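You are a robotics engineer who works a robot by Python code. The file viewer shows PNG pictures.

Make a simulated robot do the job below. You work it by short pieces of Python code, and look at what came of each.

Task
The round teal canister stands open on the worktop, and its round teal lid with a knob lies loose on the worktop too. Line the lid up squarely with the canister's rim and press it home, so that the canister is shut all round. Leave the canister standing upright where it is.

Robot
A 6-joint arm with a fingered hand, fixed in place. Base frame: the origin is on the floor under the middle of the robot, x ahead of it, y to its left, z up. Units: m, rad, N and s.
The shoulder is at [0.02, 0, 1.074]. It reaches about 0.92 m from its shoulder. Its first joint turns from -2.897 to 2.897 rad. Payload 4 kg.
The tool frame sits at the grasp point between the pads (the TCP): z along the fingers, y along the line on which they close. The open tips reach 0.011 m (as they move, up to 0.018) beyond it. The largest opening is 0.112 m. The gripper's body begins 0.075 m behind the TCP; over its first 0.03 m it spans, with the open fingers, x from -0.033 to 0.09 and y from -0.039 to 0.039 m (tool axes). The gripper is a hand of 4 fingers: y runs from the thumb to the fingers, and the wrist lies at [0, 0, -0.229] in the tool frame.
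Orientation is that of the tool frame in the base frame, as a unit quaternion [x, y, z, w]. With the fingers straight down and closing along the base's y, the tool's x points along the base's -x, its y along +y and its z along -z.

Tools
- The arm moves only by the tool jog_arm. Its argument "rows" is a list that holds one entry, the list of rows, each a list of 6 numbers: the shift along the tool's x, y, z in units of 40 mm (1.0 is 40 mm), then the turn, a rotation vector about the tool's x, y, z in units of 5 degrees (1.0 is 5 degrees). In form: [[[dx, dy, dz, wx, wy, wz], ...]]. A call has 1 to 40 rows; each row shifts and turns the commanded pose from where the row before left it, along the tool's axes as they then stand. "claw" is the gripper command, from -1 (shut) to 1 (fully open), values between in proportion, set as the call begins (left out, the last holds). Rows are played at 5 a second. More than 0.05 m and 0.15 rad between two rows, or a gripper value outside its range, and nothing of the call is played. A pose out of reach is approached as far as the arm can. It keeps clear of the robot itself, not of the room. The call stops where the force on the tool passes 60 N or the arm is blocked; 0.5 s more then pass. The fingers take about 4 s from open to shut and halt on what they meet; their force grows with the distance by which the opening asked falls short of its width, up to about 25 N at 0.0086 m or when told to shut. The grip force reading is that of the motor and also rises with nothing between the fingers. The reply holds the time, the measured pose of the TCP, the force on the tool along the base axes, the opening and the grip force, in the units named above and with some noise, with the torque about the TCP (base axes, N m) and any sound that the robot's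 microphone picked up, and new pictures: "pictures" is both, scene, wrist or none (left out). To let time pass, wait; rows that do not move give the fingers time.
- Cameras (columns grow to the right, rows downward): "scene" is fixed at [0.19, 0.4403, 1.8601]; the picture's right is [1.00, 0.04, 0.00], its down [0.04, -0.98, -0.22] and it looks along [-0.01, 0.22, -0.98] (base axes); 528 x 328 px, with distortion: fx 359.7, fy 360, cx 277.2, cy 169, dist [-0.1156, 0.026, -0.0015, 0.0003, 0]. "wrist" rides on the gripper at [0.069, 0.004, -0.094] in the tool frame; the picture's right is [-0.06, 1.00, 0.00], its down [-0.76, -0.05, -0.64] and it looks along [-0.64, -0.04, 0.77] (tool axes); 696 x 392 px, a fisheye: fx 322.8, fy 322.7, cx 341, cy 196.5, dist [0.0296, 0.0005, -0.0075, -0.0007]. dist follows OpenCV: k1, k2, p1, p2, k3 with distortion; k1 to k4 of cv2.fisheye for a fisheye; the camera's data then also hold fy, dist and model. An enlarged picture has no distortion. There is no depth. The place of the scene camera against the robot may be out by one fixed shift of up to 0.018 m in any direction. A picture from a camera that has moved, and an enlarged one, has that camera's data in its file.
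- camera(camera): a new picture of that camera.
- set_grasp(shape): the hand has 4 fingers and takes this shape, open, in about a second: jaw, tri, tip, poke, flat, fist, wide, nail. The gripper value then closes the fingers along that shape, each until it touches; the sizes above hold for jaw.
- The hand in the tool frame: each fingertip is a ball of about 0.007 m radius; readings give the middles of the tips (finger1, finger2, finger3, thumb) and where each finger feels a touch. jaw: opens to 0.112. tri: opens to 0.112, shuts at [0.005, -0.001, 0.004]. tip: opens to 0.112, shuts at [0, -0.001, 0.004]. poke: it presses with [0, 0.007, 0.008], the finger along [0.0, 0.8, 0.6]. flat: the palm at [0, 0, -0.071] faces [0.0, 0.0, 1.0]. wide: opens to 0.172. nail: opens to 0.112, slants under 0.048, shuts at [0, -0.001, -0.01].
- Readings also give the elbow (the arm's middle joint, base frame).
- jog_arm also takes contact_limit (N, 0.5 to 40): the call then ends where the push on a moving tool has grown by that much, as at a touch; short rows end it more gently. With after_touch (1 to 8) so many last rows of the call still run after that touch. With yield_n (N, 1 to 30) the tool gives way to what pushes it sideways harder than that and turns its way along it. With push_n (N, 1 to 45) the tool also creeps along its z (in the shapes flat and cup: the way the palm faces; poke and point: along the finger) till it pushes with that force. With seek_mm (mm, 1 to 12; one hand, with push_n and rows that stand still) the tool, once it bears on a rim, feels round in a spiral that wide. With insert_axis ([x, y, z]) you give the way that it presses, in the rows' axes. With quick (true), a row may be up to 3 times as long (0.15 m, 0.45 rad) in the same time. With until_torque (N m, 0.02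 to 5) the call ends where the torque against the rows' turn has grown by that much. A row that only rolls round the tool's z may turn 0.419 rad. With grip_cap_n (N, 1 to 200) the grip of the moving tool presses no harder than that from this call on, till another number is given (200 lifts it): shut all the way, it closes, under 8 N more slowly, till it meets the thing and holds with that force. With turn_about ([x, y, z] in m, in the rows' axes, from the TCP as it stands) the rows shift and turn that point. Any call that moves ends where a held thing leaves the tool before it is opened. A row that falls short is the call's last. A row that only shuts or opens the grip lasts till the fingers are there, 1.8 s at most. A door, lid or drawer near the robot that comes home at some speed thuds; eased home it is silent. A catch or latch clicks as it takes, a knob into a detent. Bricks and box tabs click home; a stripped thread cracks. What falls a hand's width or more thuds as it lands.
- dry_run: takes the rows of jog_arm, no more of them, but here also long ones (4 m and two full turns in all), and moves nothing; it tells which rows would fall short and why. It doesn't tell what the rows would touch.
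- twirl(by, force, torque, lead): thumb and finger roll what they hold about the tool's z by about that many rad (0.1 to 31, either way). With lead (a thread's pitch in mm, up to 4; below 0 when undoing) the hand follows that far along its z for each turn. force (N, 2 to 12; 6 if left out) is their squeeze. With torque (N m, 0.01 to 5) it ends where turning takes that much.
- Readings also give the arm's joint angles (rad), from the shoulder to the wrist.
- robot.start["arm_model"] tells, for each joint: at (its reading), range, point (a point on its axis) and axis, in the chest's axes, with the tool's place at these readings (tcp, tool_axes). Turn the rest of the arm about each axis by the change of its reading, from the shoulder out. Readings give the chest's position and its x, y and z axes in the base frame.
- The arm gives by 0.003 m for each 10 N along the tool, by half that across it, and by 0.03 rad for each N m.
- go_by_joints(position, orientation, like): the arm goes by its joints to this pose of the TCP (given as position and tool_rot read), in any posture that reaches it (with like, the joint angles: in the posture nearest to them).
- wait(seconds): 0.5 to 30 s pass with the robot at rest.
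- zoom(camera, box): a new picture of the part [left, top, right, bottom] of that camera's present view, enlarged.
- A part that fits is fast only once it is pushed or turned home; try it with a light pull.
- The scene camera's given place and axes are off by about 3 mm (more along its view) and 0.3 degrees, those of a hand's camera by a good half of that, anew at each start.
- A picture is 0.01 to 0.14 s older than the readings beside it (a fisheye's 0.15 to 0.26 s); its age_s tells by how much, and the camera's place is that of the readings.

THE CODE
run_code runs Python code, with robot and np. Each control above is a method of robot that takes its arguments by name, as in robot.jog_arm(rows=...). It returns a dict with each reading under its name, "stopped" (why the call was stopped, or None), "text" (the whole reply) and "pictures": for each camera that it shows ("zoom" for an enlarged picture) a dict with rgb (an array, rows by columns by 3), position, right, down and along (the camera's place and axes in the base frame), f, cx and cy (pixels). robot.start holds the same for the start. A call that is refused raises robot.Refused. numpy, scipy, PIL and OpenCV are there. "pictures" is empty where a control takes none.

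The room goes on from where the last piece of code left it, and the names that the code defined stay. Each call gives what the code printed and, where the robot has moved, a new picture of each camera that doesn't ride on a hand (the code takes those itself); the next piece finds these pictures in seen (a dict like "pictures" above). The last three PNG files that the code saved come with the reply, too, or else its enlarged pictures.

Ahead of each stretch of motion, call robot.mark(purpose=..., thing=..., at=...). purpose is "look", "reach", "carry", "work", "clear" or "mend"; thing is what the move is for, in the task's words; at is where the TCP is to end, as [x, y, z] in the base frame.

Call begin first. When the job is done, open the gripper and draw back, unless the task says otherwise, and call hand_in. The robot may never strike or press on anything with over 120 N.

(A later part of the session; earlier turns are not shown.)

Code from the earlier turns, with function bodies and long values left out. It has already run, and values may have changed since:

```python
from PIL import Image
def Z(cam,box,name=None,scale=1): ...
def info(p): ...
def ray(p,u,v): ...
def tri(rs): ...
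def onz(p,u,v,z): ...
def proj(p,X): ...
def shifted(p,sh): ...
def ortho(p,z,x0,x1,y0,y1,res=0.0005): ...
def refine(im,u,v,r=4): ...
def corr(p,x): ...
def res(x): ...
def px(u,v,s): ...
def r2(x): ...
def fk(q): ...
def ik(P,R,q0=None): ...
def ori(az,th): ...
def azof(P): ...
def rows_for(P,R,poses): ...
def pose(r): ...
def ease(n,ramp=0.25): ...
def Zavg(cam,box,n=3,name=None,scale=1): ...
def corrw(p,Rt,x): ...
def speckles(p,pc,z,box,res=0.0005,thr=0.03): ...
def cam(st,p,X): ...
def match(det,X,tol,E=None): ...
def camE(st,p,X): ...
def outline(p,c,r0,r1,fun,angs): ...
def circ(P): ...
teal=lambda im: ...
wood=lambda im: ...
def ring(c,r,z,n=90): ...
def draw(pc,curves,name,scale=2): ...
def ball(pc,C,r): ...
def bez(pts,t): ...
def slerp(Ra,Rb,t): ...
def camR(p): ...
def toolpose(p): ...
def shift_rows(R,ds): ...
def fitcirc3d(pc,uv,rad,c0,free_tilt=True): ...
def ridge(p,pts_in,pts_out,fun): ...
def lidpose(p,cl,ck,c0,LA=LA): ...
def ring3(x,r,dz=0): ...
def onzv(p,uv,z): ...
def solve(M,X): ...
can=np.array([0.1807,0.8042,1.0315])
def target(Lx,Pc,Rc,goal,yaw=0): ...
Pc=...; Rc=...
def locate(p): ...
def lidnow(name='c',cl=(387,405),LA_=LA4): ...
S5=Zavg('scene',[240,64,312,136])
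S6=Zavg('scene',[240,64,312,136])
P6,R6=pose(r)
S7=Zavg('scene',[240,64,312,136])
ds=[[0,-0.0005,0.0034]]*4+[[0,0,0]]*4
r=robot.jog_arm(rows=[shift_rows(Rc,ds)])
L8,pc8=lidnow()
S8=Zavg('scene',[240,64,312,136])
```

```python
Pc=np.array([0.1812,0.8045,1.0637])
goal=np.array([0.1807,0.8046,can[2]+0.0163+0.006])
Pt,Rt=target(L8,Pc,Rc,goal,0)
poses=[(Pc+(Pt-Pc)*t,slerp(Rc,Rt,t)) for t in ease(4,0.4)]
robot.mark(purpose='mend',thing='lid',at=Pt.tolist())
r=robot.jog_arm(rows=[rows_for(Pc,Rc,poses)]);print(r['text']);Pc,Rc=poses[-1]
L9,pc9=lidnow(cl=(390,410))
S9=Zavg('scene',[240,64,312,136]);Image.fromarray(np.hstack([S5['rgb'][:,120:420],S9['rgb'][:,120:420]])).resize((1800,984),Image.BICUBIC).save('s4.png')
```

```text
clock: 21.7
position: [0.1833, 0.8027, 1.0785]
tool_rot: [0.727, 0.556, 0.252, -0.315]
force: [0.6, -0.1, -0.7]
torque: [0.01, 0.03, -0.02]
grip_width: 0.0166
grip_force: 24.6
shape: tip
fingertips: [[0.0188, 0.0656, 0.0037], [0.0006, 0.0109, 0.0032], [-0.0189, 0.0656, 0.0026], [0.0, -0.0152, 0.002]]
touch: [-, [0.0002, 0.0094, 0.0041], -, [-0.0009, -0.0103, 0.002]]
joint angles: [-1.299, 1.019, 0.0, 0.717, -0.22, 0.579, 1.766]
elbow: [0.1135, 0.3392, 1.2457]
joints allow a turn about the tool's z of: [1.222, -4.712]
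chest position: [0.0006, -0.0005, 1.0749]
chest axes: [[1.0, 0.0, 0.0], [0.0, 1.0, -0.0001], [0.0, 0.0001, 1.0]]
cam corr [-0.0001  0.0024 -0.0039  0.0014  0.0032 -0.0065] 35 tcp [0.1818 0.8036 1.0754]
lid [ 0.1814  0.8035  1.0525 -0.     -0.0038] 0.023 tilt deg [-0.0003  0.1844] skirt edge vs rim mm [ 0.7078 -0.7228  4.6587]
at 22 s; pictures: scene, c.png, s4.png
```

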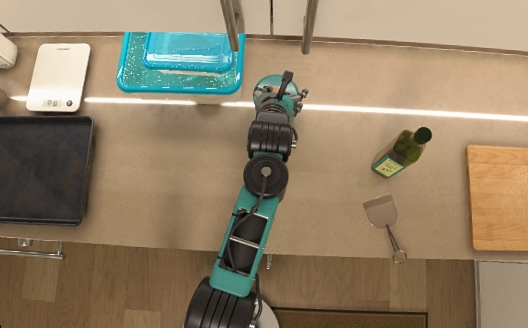

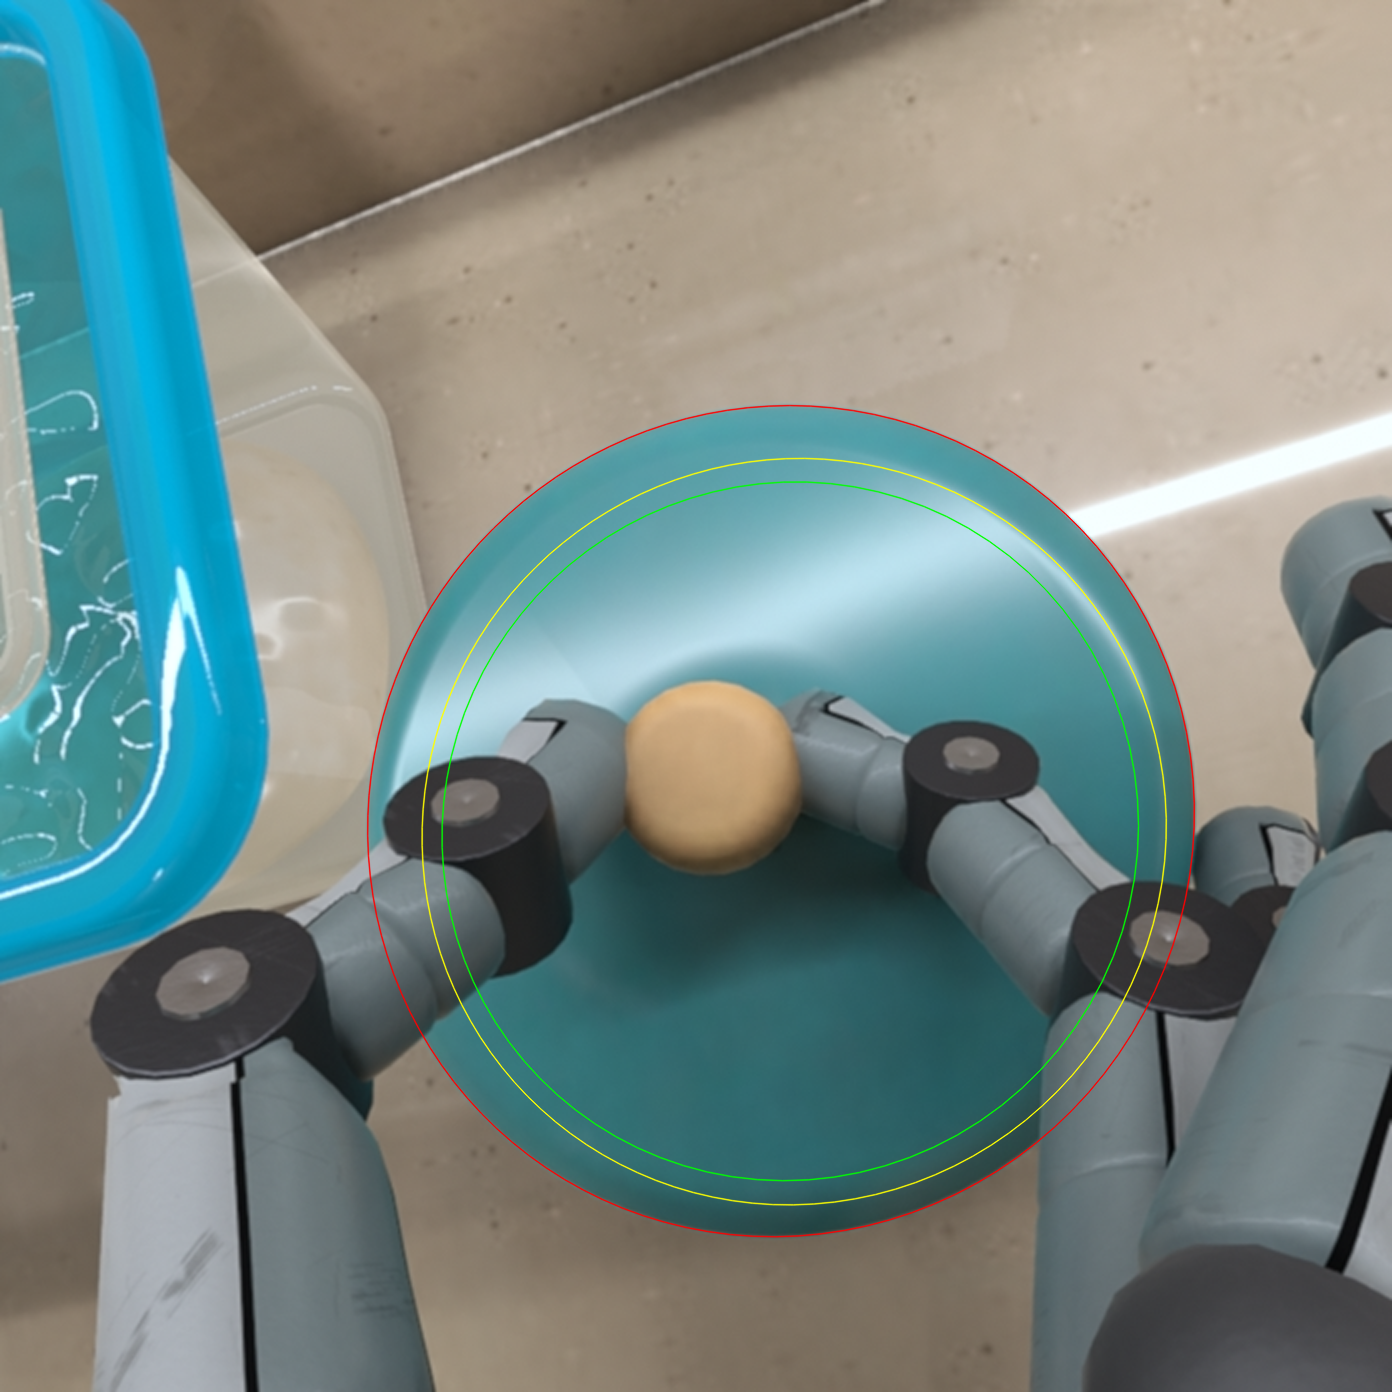

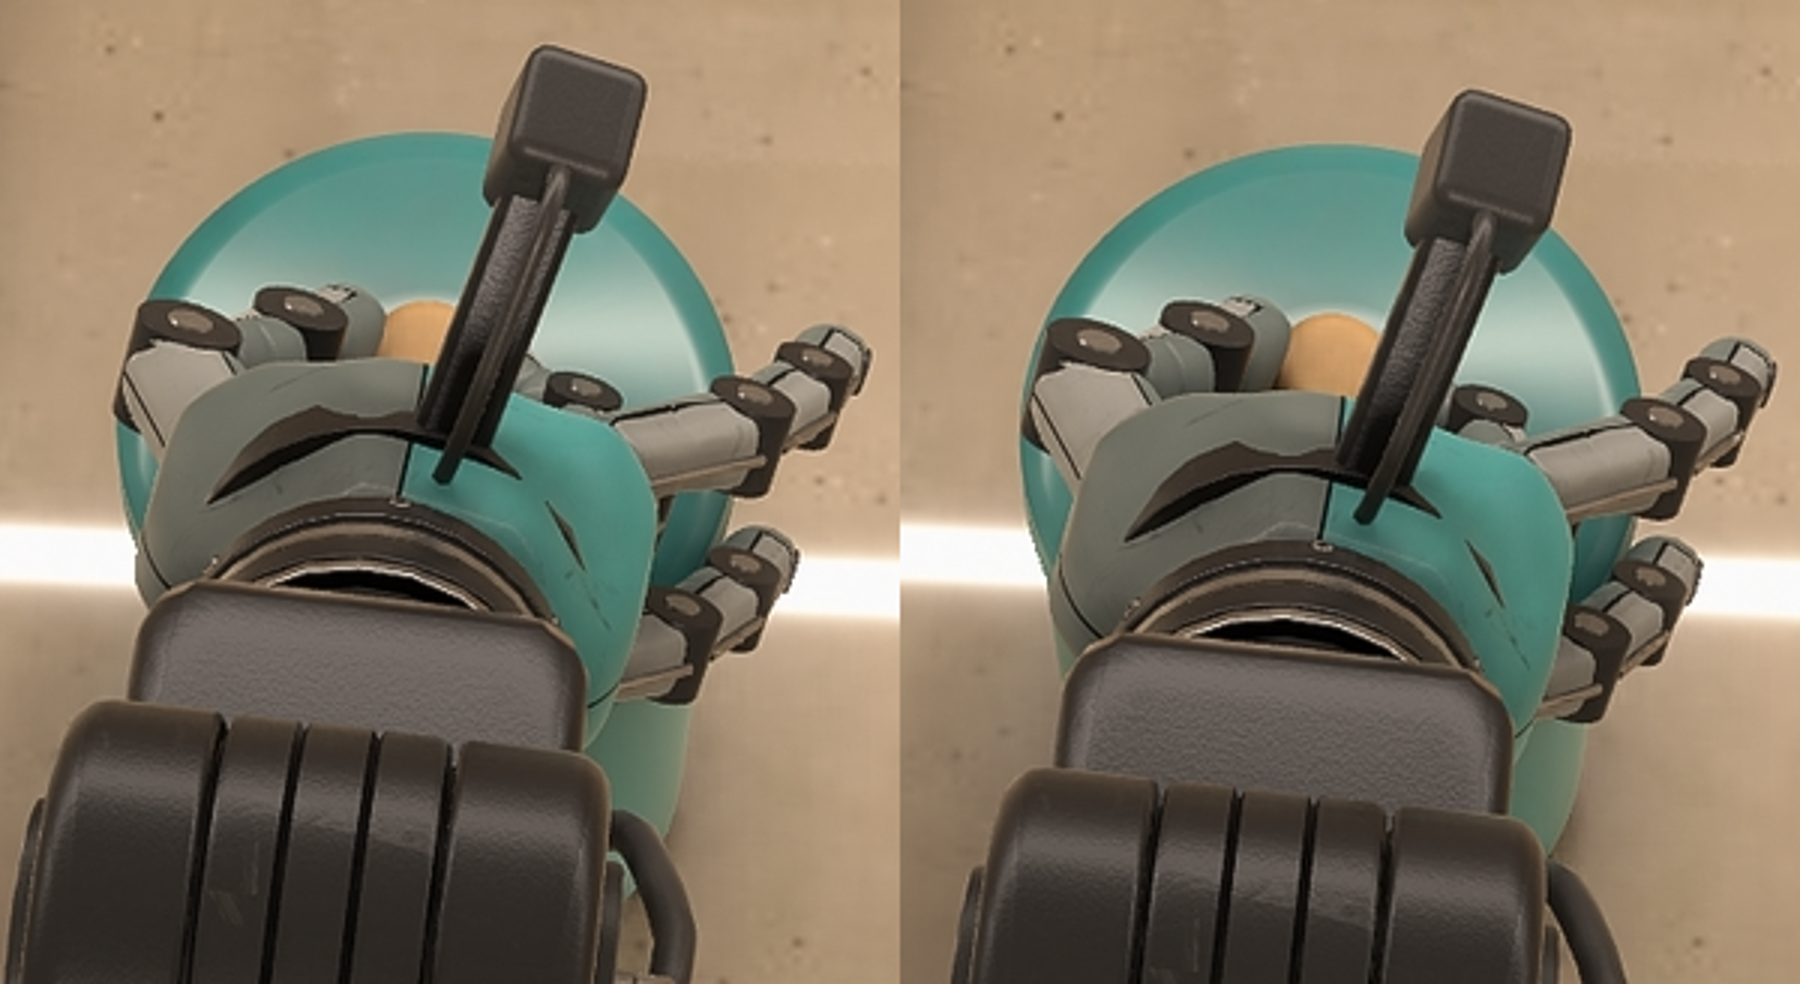

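```python
robot.mark(purpose='mend',thing='lid',at=(Pc+[-0.0007,0.001,-0.0177]).tolist())
ds=[[-0.0007,0.001,-0.002]]+[[0,0,-0.003]]*5
r=robot.jog_arm(rows=[shift_rows(Rc,ds)],contact_limit=6);print(r['text'])
if not r['stopped']:
    Pc=Pc+np.sum(ds,0)
    robot.mark(purpose='work',thing='lid',at=(Pc+[0,0,-0.002]).tolist())
    ds=[[0,0.0001,-0.002]]*7+[[0,0,0]]*4
    r=robot.jog_arm(rows=[shift_rows(Rc,ds)]);print(r['text']);Pc=Pc+np.sum(ds,0)
L10,pc10=lidnow(cl=(390,410))
S10=Zavg('scene',[240,64,312,136]);Image.fromarray(np.hstack([S7['rgb'][:,120:420],S10['rgb'][:,120:420]])).resize((1800,984),Image.BICUBIC).save('s4.png')
```

```text
clock: 23.2
position: [0.1824, 0.8015, 1.061]
tool_rot: [0.727, 0.556, 0.253, -0.315]
force: [-0.1, -0.1, -1.0]
torque: [-0.02, -0.02, -0.04]
grip_width: 0.0166
grip_force: 25.0
shape: tip
fingertips: [[0.0188, 0.0656, 0.0037], [0.0006, 0.0109, 0.0032], [-0.0189, 0.0656, 0.0026], [0.0, -0.0152, 0.002]]
touch: [-, [0.0006, 0.0091, 0.0038], -, [-0.0009, -0.0105, 0.0021]]
joint angles: [-1.3, 1.03, 0.0, 0.756, -0.211, 0.531, 1.754]
elbow: [0.1138, 0.3404, 1.2422]
joints allow a turn about the tool's z of: [1.222, -4.712]
chest position: [0.0006, -0.0006, 1.0749]
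chest axes: [[1.0, 0.0, 0.0], [0.0, 1.0, 0.0], [0.0, 0.0, 1.0]]
clock: 25.5
position: [0.1831, 0.8029, 1.0594]
tool_rot: [0.724, 0.555, 0.258, -0.319]
force: [0.7, -0.8, 16.7]
mean force: [-0.02, -0.31, 15.5]
torque: [0.03, -0.1, 0.0]
grip_width: 0.0169
grip_force: 24.7
shape: tip
fingertips: [[0.0188, 0.0656, 0.0037], [0.0006, 0.0109, 0.0032], [-0.0189, 0.0656, 0.0026], [0.0, -0.0152, 0.002]]
touch: [-, [-0.0009, 0.0089, 0.0049], -, [-0.0013, -0.0113, 0.003]]
joint angles: [-1.302, 1.023, 0.0, 0.787, -0.204, 0.492, 1.744]
elbow: [0.112, 0.3381, 1.2453]
joints allow a turn about the tool's z of: [1.222, -4.712]
chest position: [0.0005, -0.001, 1.0749]
chest axes: [[1.0, 0.0, 0.0001], [0.0, 1.0, 0.0004], [-0.0001, -0.0004, 1.0]]
heard: snap
cam corr [-0.0008  0.0018 -0.0003 -0.0002 -0.0055  0.0134] 11 tcp [0.1813 0.8041 1.058 ]
lid [ 0.1813  0.8033  1.0355 -0.0069 -0.0024] 0.021 tilt deg [-0.3934  0.2614] skirt edge vs rim mm [  0.7357  -0.9355 -12.3441]
at 26 s; pictures: scene, c.png, s4.png
```

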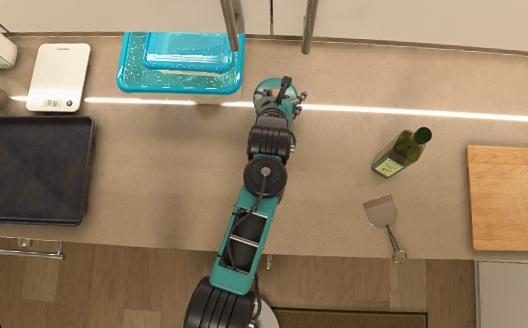

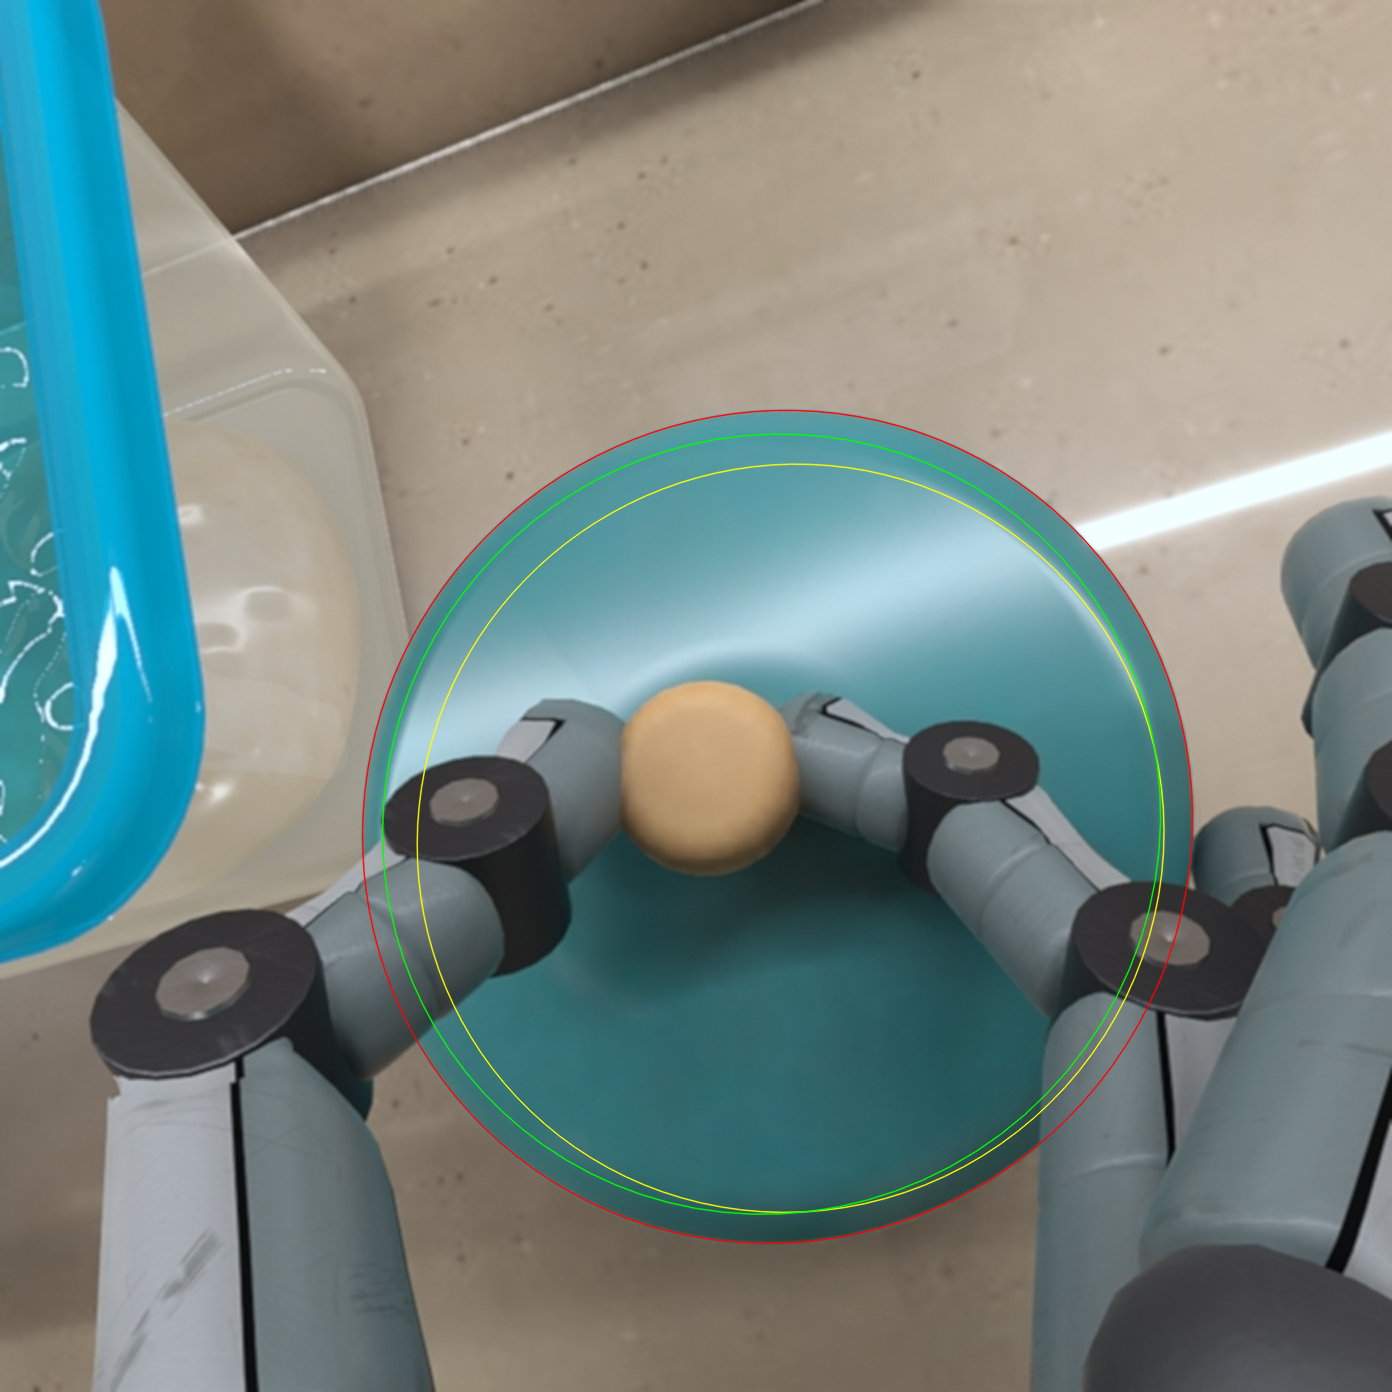

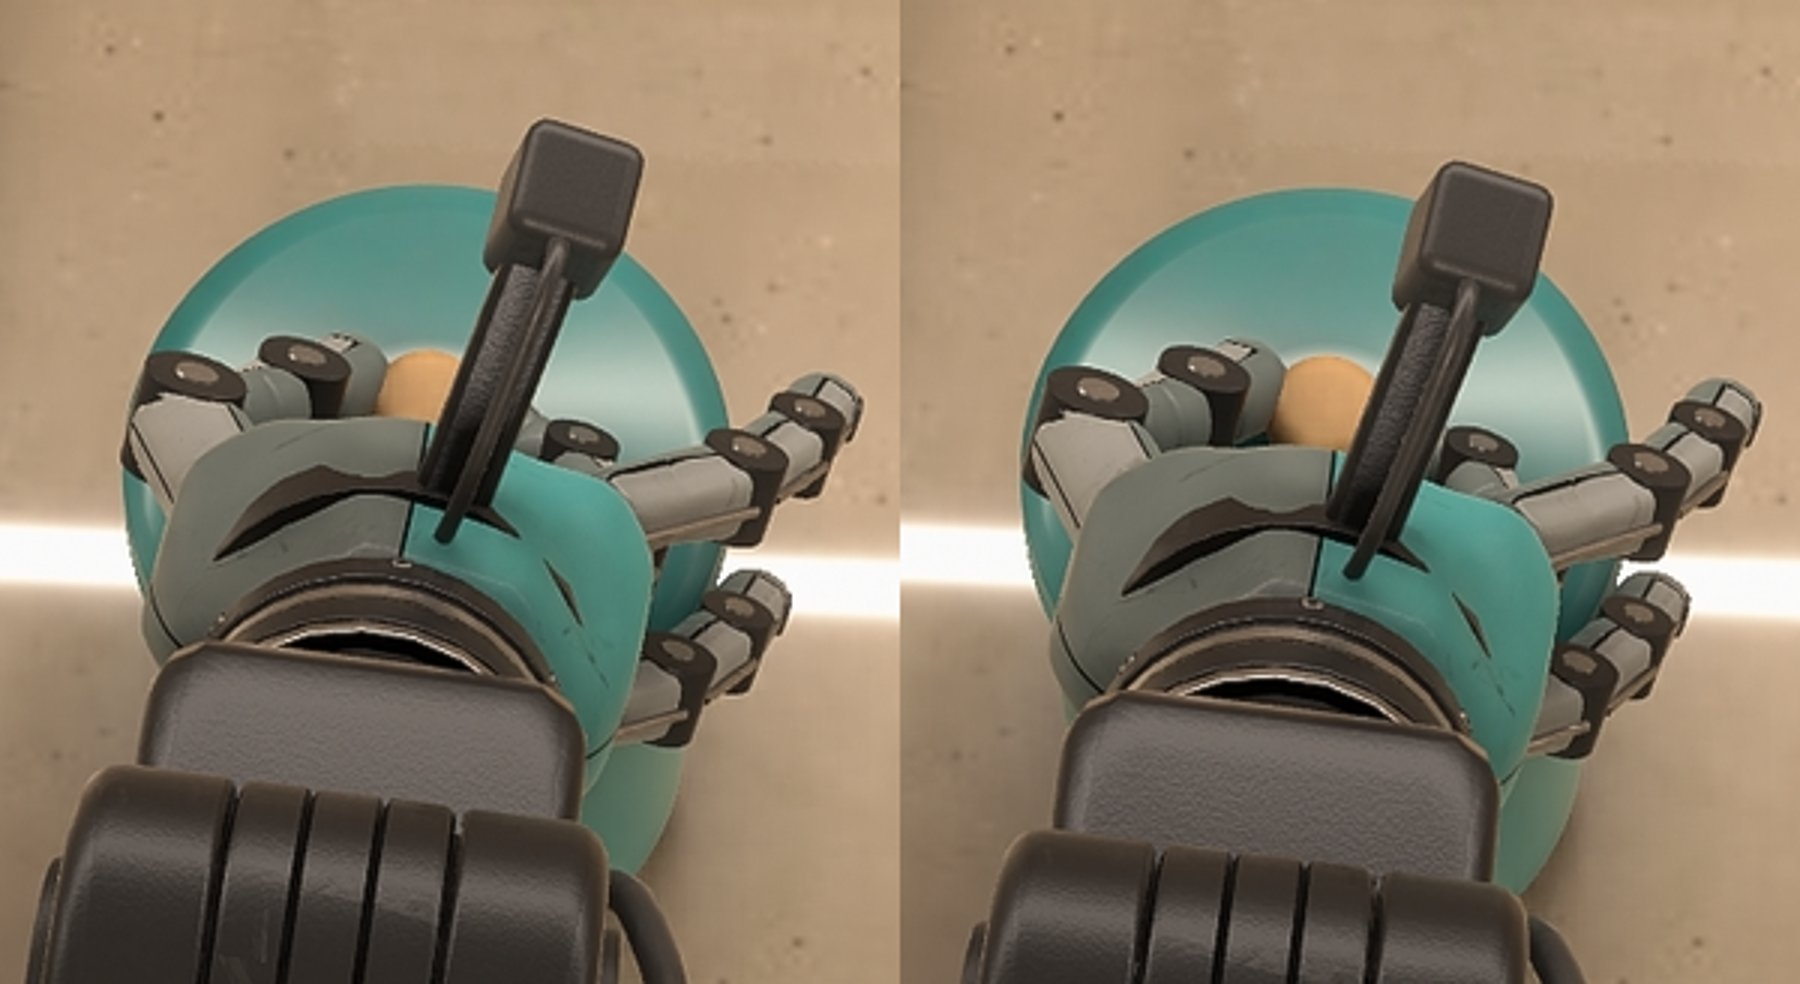

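```python
robot.mark(purpose='work',thing='lid',at=[0.1825,0.8030,1.060])
ds=[[0,-0.00015,0.004],[0,-0.00015,0.004],[0,-0.00015,0.003],[0,-0.0001,0.0015]]+[[0,0,0]]*4
r=robot.jog_arm(rows=[shift_rows(Rc,ds)]);print(r['text']);Pc=Pc+np.sum(ds,0)
L11,pc11=lidnow(cl=(390,410))
S11=Zavg('scene',[240,64,312,136]);Image.fromarray(np.hstack([S10['rgb'][:,120:420],S11['rgb'][:,120:420]])).resize((1800,984),Image.BICUBIC).save('s4.png')
```

```text
clock: 27.2
position: [0.1823, 0.8007, 1.0591]
tool_rot: [0.727, 0.555, 0.251, -0.316]
force: [0.9, 0.4, 0.6]
mean force: [0.27, -0.07, 0.74]
torque: [0.02, 0.0, 0.01]
grip_width: 0.0169
grip_force: 25.2
shape: tip
fingertips: [[0.0188, 0.0656, 0.0037], [0.0006, 0.0109, 0.0032], [-0.0189, 0.0656, 0.0026], [0.0, -0.0152, 0.002]]
touch: [-, [-0.0001, 0.0091, 0.0037], -, [-0.001, -0.0096, 0.0024]]
joint angles: [-1.3, 1.026, 0.0, 0.768, -0.211, 0.522, 1.752]
elbow: [0.114, 0.339, 1.2451]
joints allow a turn about the tool's z of: [1.222, -4.712]
chest position: [0.0006, -0.0006, 1.0749]
chest axes: [[1.0, 0.0, 0.0], [0.0, 1.0, 0.0], [0.0, 0.0, 1.0]]
cam corr [-0.0009  0.0019 -0.0024  0.0061  0.0016 -0.0017] 33 tcp [0.1809 0.8032 1.0577]
lid [ 0.1804  0.8036  1.035  -0.0019 -0.0109] 0.022 tilt deg [-0.1107 -0.2249] skirt edge vs rim mm [ -0.2271  -0.5356 -12.7971]
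at 27 s; pictures: scene, c.png, s4.png
```

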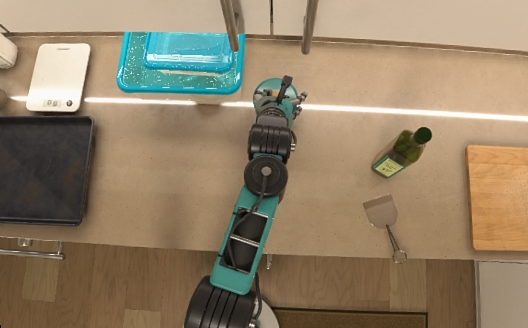

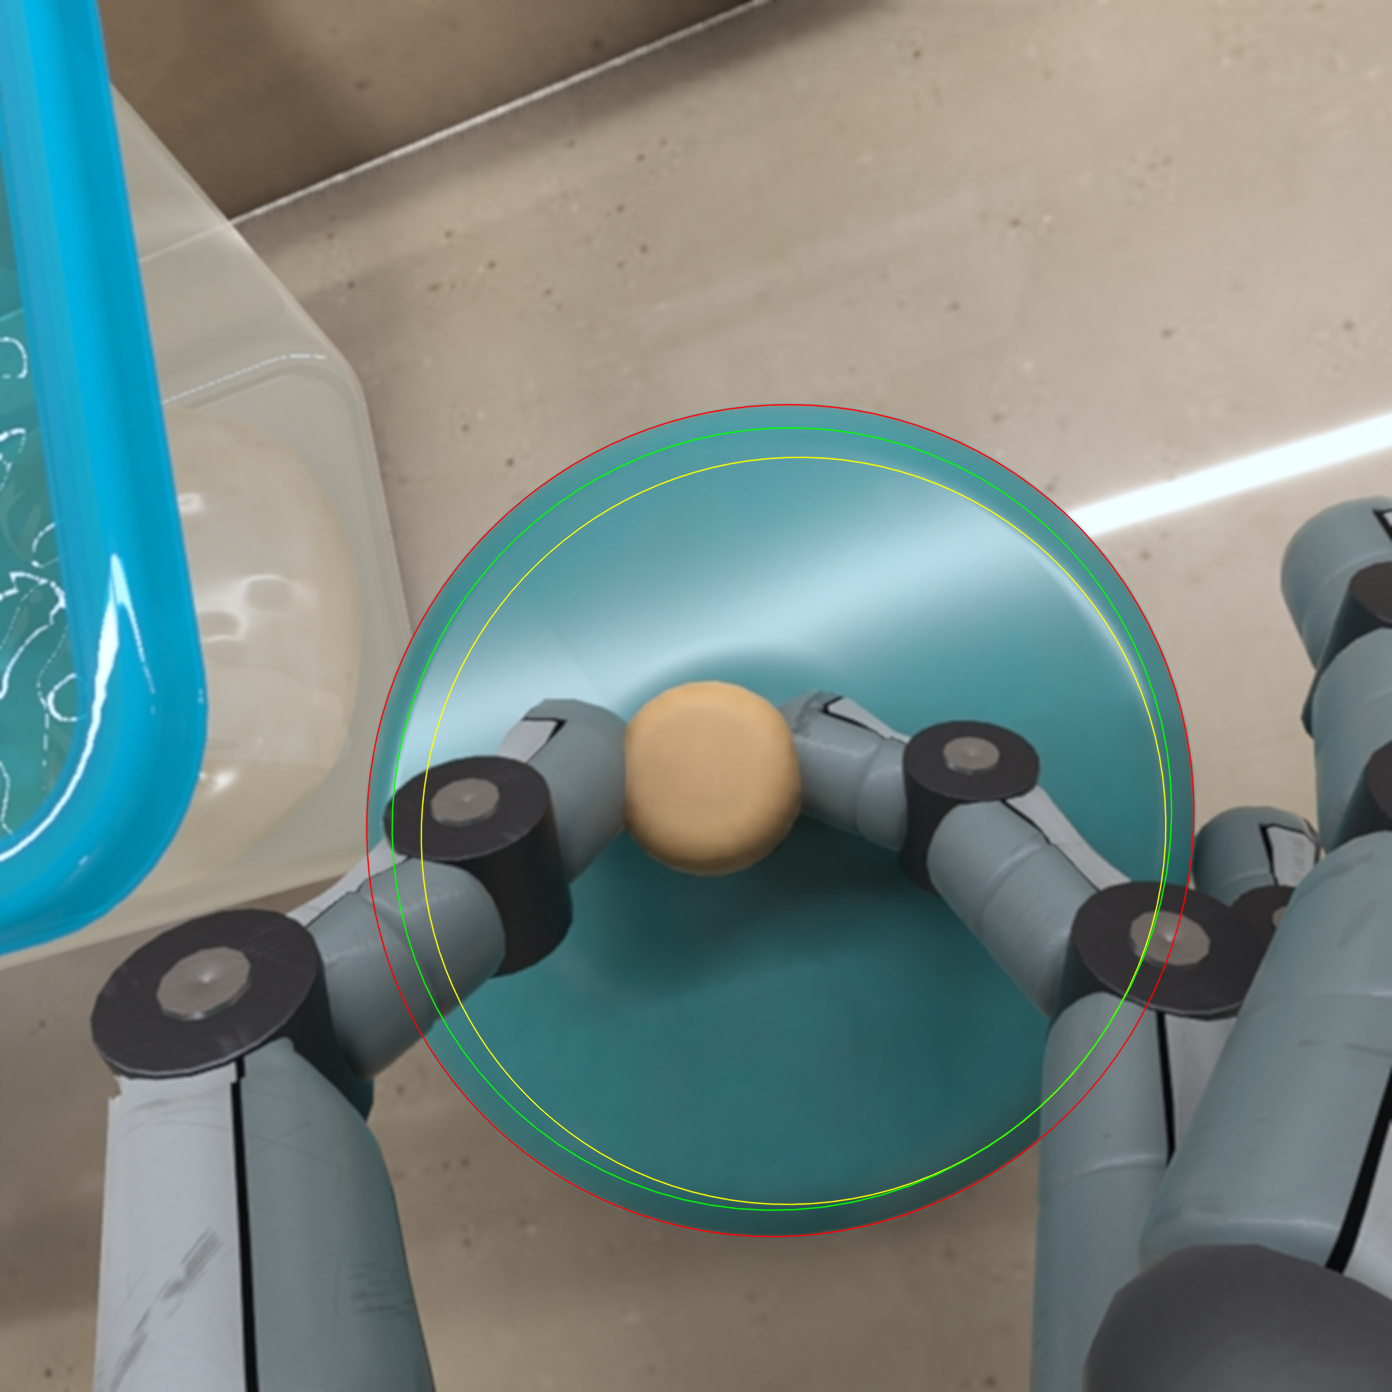

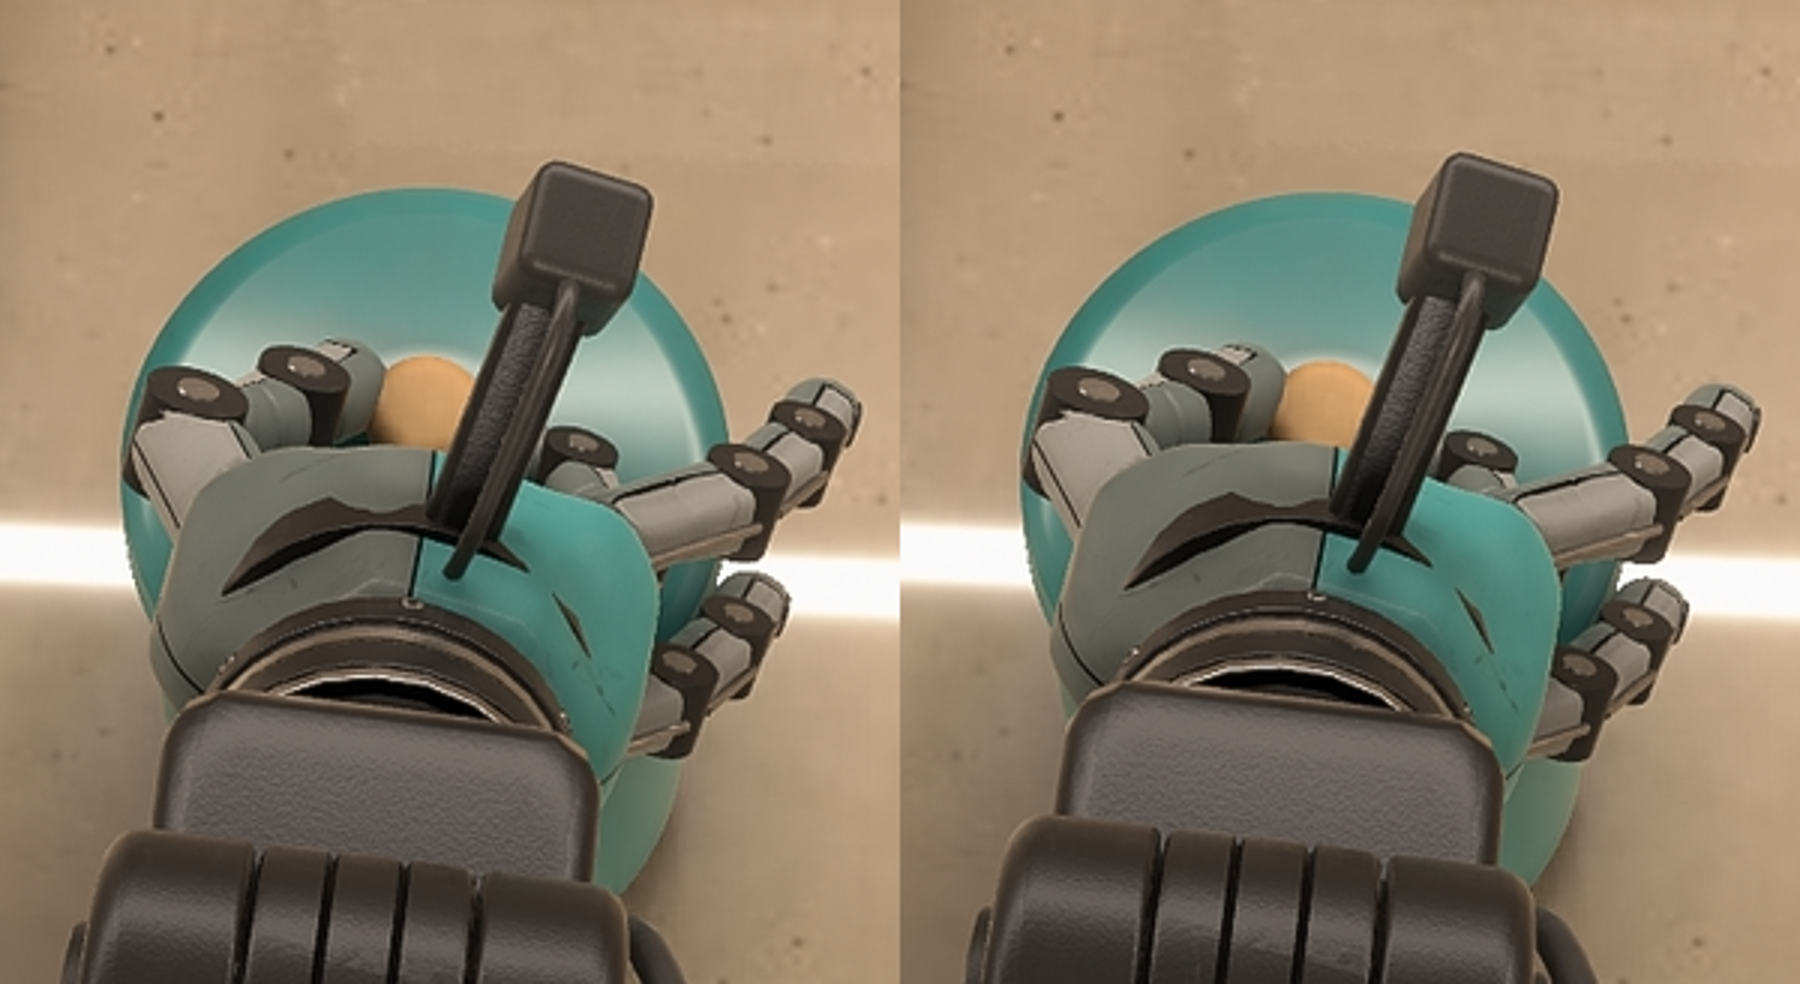

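```python
robot.mark(purpose='work',thing='lid',at=[0.1825,0.8025,1.060])
ds=[[0,0.0001,0.001],[0,0.0001,0.001]]+[[0,0,0]]*4
r=robot.jog_arm(rows=[shift_rows(Rc,ds)]);print(r['text']);Pc=Pc+np.sum(ds,0)
L12,pc12=lidnow(cl=(390,410))
```

```text
clock: 28.5
position: [0.182, 0.8022, 1.061]
tool_rot: [0.727, 0.556, 0.252, -0.315]
force: [0.8, -0.5, -0.7]
mean force: [-0.01, -0.74, -0.63]
torque: [-0.05, 0.05, -0.02]
grip_width: 0.0169
grip_force: 24.9
shape: tip
fingertips: [[0.0188, 0.0656, 0.0037], [0.0006, 0.0109, 0.0032], [-0.0189, 0.0656, 0.0026], [0.0, -0.0152, 0.002]]
touch: [-, [-0.0001, 0.0088, 0.0046], -, [-0.0008, -0.0097, 0.0018]]
joint angles: [-1.3, 1.03, 0.0, 0.754, -0.211, 0.534, 1.754]
elbow: [0.1145, 0.3409, 1.2423]
joints allow a turn about the tool's z of: [1.222, -4.712]
chest position: [0.0006, -0.0006, 1.0749]
chest axes: [[1.0, 0.0, 0.0], [0.0, 1.0, 0.0], [0.0, 0.0, 1.0]]
heard: pop
cam corr [-0.0024  0.002  -0.0028  0.003  -0.0008 -0.0013] 37 tcp [0.18   0.8049 1.0598]
lid [ 0.1801  0.8047  1.0369 -0.0108  0.0042] 0.021 tilt deg [-0.6193  0.6423] skirt edge vs rim mm [ -0.4308   0.2985 -10.9057]
at 29 s; pictures: scene, c.png
```

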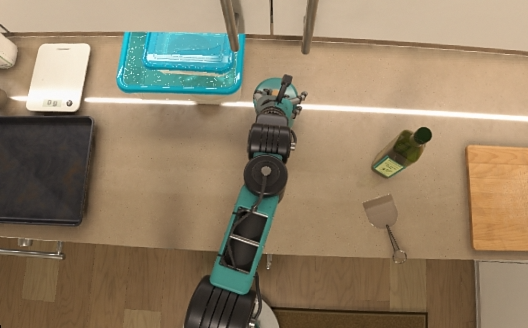

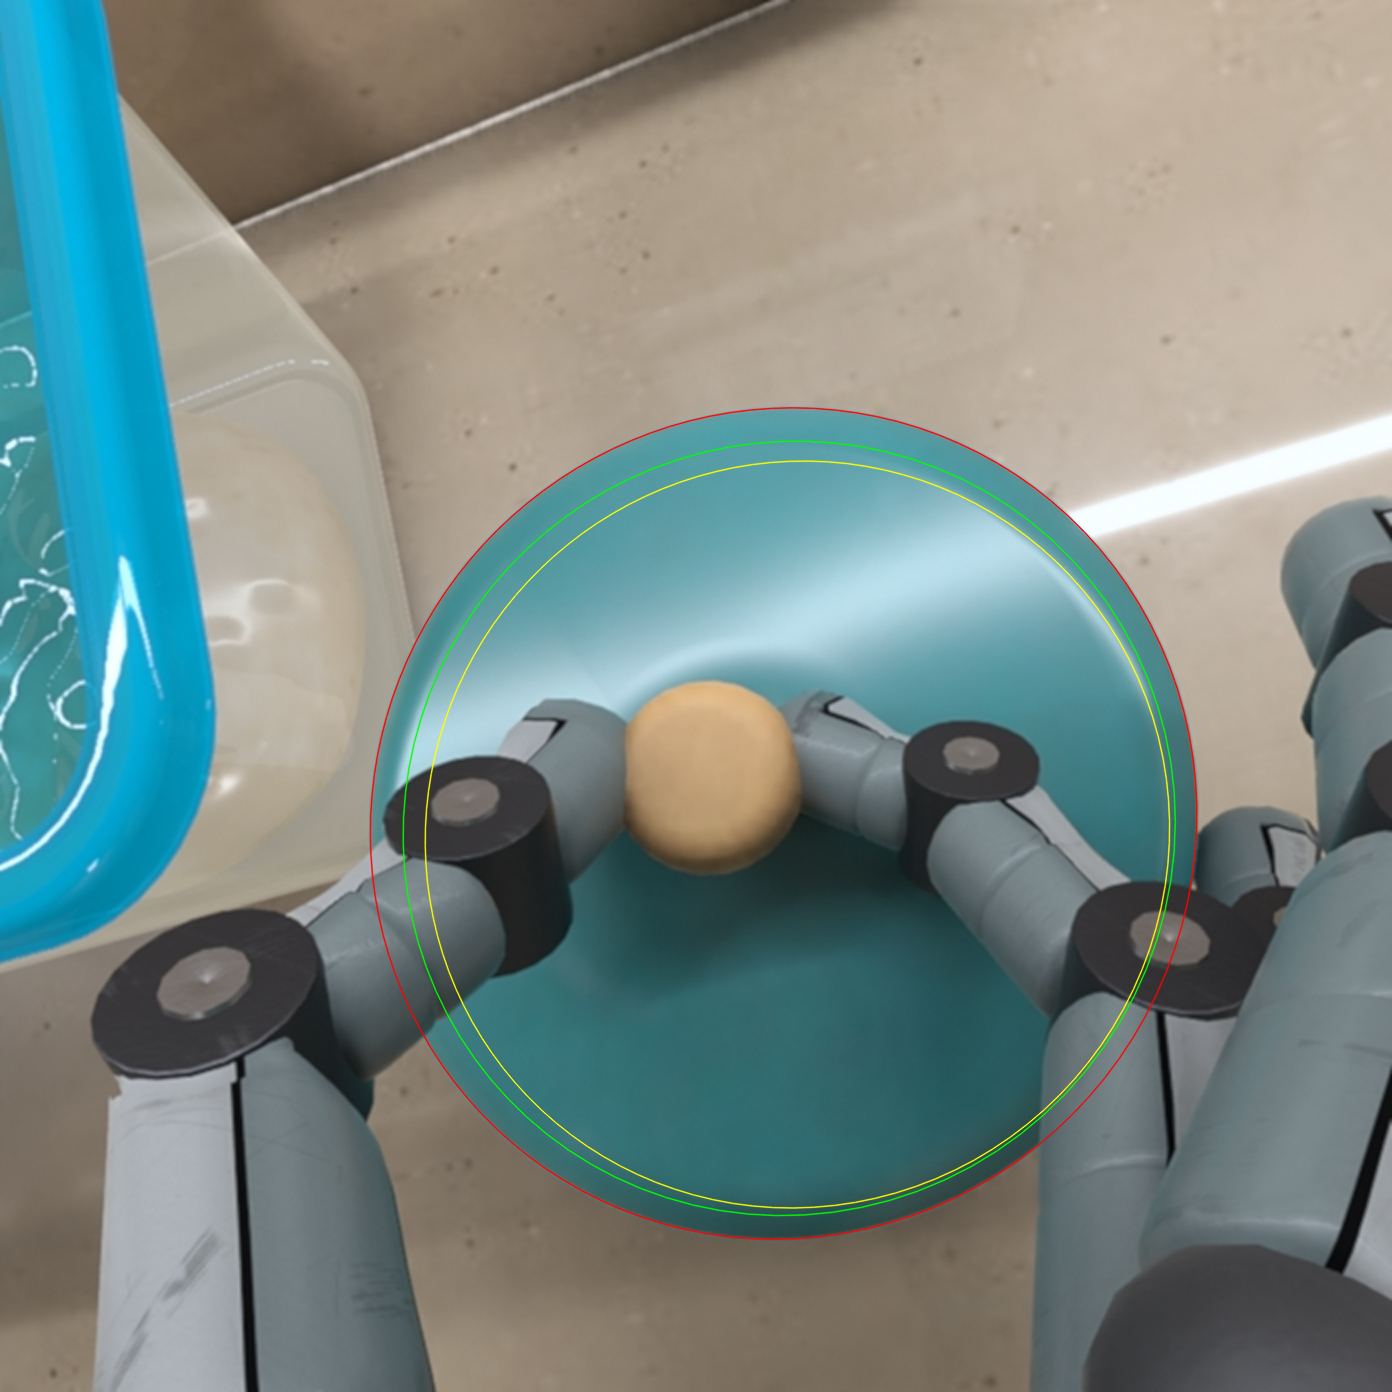

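```python
Pc=np.array([0.1805,0.8045,1.0600])
goal=np.array([0.1803,0.8046,can[2]+0.0163+0.004])
Pt,Rt=target(L12,Pc,Rc,goal,0)
poses=[(Pc+(Pt-Pc)*t,slerp(Rc,Rt,t)) for t in ease(4,0.4)]
robot.mark(purpose='mend',thing='lid',at=Pt.tolist())
r=robot.jog_arm(rows=[rows_for(Pc,Rc,poses)]);print(r['text']);Pc,Rc=poses[-1]
L13,pc13=lidnow(cl=(390,410))
```

```text
clock: 29.6
position: [0.1807, 0.8027, 1.076]
tool_rot: [0.729, 0.55, 0.253, -0.319]
force: [-0.1, 0.0, -0.6]
torque: [0.0, -0.01, -0.03]
grip_width: 0.0169
grip_force: 24.9
shape: tip
fingertips: [[0.0188, 0.0656, 0.0037], [0.0006, 0.0109, 0.0032], [-0.0189, 0.0656, 0.0026], [0.0, -0.0152, 0.002]]
touch: [-, [-0.0001, 0.0091, 0.0038], -, [-0.001, -0.0102, 0.0016]]
joint angles: [-1.302, 1.018, 0.0, 0.733, -0.216, 0.559, 1.775]
elbow: [0.1113, 0.3354, 1.247]
joints allow a turn about the tool's z of: [1.222, -4.712]
chest position: [0.0006, -0.0006, 1.0749]
chest axes: [[1.0, 0.0, 0.0], [0.0, 1.0, 0.0], [0.0, 0.0, 1.0]]
cam corr [ 0.0004  0.0015 -0.004   0.0026  0.0019 -0.0024] 34 tcp [0.1799 0.8047 1.0751]
lid [ 0.1794  0.8047  1.0522 -0.0014 -0.0077] 0.019 tilt deg [-0.0799 -0.0424] skirt edge vs rim mm [-1.2325  0.5048  4.3665]
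at 30 s; pictures: scene, c.png
```

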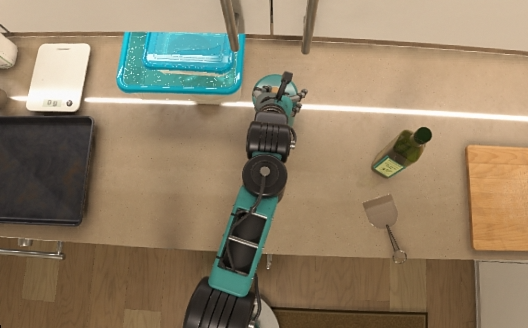

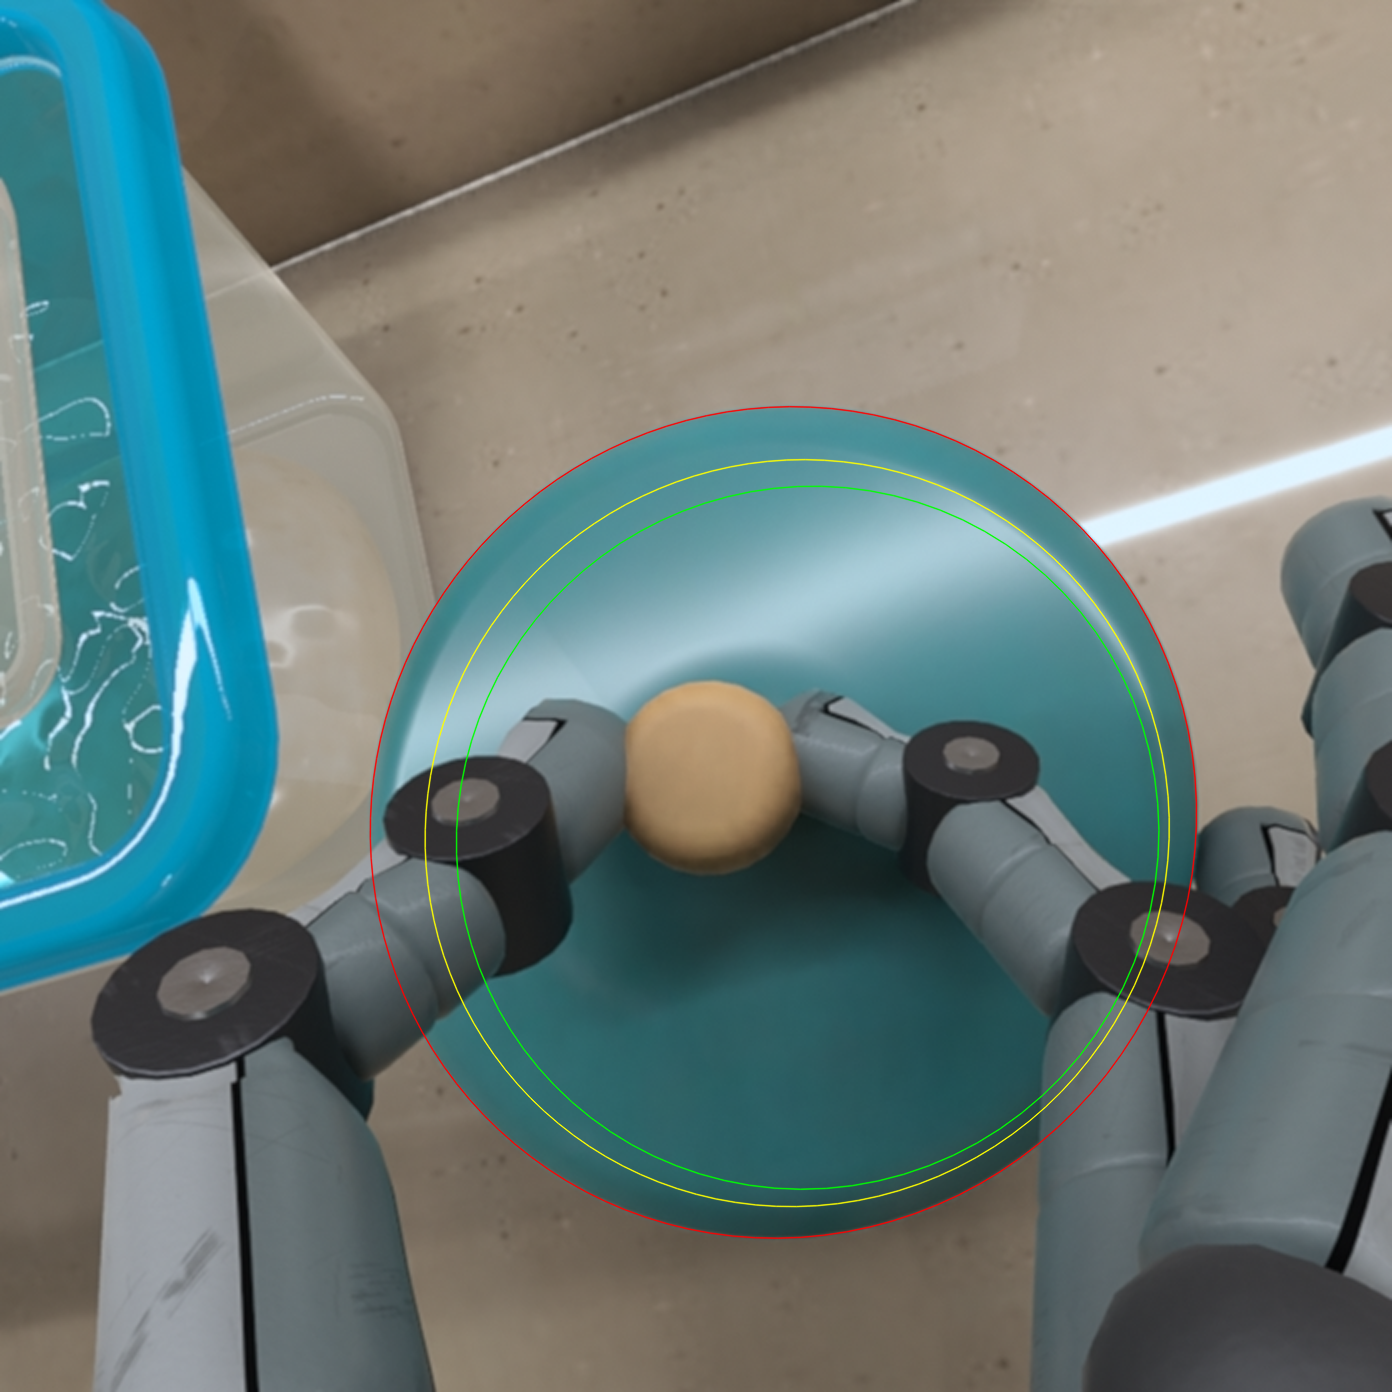

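```python
robot.mark(purpose='mend',thing='lid',at=(Pc+[0.001,0,-0.017]).tolist())
ds=[[0.001,-0.0001,-0.0018]]+[[0,0,-0.003]]*5
r=robot.jog_arm(rows=[shift_rows(Rc,ds)],contact_limit=6);print(r['text'])
if not r['stopped']:
    Pc=Pc+np.sum(ds,0);Pn=Pc.copy()
    robot.mark(purpose='work',thing='lid',at=(Pc+[0,0,-0.002]).tolist())
    ds=[[0,0.00012,-0.0027]]*8+[[0,0,0]]*4
    r=robot.jog_arm(rows=[shift_rows(Rc,ds)]);print(r['text']);Pc=Pc+np.sum(ds,0)
L14,pc14=lidnow(cl=(390,410))
S14=Zavg('scene',[240,64,312,136]);Image.fromarray(np.hstack([S10['rgb'][:,120:420],S14['rgb'][:,120:420]])).resize((1800,984),Image.BICUBIC).save('s4.png')
```

```text
clock: 31.1
position: [0.1835, 0.8017, 1.0603]
tool_rot: [0.729, 0.55, 0.253, -0.319]
force: [0.6, 0.8, 1.5]
torque: [0.02, -0.02, 0.0]
grip_width: 0.0166
grip_force: 25.7
shape: tip
fingertips: [[0.0188, 0.0656, 0.0037], [0.0006, 0.0109, 0.0032], [-0.0189, 0.0656, 0.0026], [0.0, -0.0152, 0.002]]
touch: [-, [0.0003, 0.0094, 0.0035], -, [-0.0012, -0.0098, 0.0018]]
joint angles: [-1.3, 1.023, 0.0, 0.778, -0.209, 0.508, 1.763]
elbow: [0.1172, 0.3369, 1.247]
joints allow a turn about the tool's z of: [1.222, -4.712]
chest position: [0.0006, -0.0006, 1.0749]
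chest axes: [[1.0, 0.0, 0.0], [0.0, 1.0, 0.0], [0.0, 0.0, 1.0]]
clock: 33.6
position: [0.1841, 0.8026, 1.0569]
tool_rot: [0.722, 0.551, 0.26, -0.328]
force: [2.1, -2.4, 27.9]
mean force: [1.75, -3.04, 28.41]
torque: [0.09, -0.18, 0.03]
grip_width: 0.0195
grip_force: 24.4
shape: tip
fingertips: [[0.0188, 0.0656, 0.0037], [0.0, 0.0101, 0.0018], [-0.0189, 0.0656, 0.0026], [0.0001, -0.0165, 0.0021]]
touch: [-, [-0.0027, 0.0074, 0.0048], -, [0.0, -0.0118, 0.0011]]
joint angles: [-1.295, 1.018, 0.0, 0.813, -0.215, 0.452, 1.745]
elbow: [0.1134, 0.3386, 1.245]
joints allow a turn about the tool's z of: [1.222, -4.712]
chest position: [0.0013, -0.0003, 1.0752]
chest axes: [[1.0, 0.0, 0.0001], [0.0, 1.0, 0.0007], [-0.0001, -0.0007, 1.0]]
heard: snap
cam corr [-0.0009  0.0011 -0.0023  0.0034  0.0007 -0.0001] 37 tcp [0.1827 0.8051 1.0561]
lid [ 0.1805  0.8044  1.0351  0.004  -0.0047] 0.018 tilt deg [0.2317 0.1317] skirt edge vs rim mm [ -0.2256   0.194  -12.6638]
at 34 s; pictures: scene, c.png, s4.png
```

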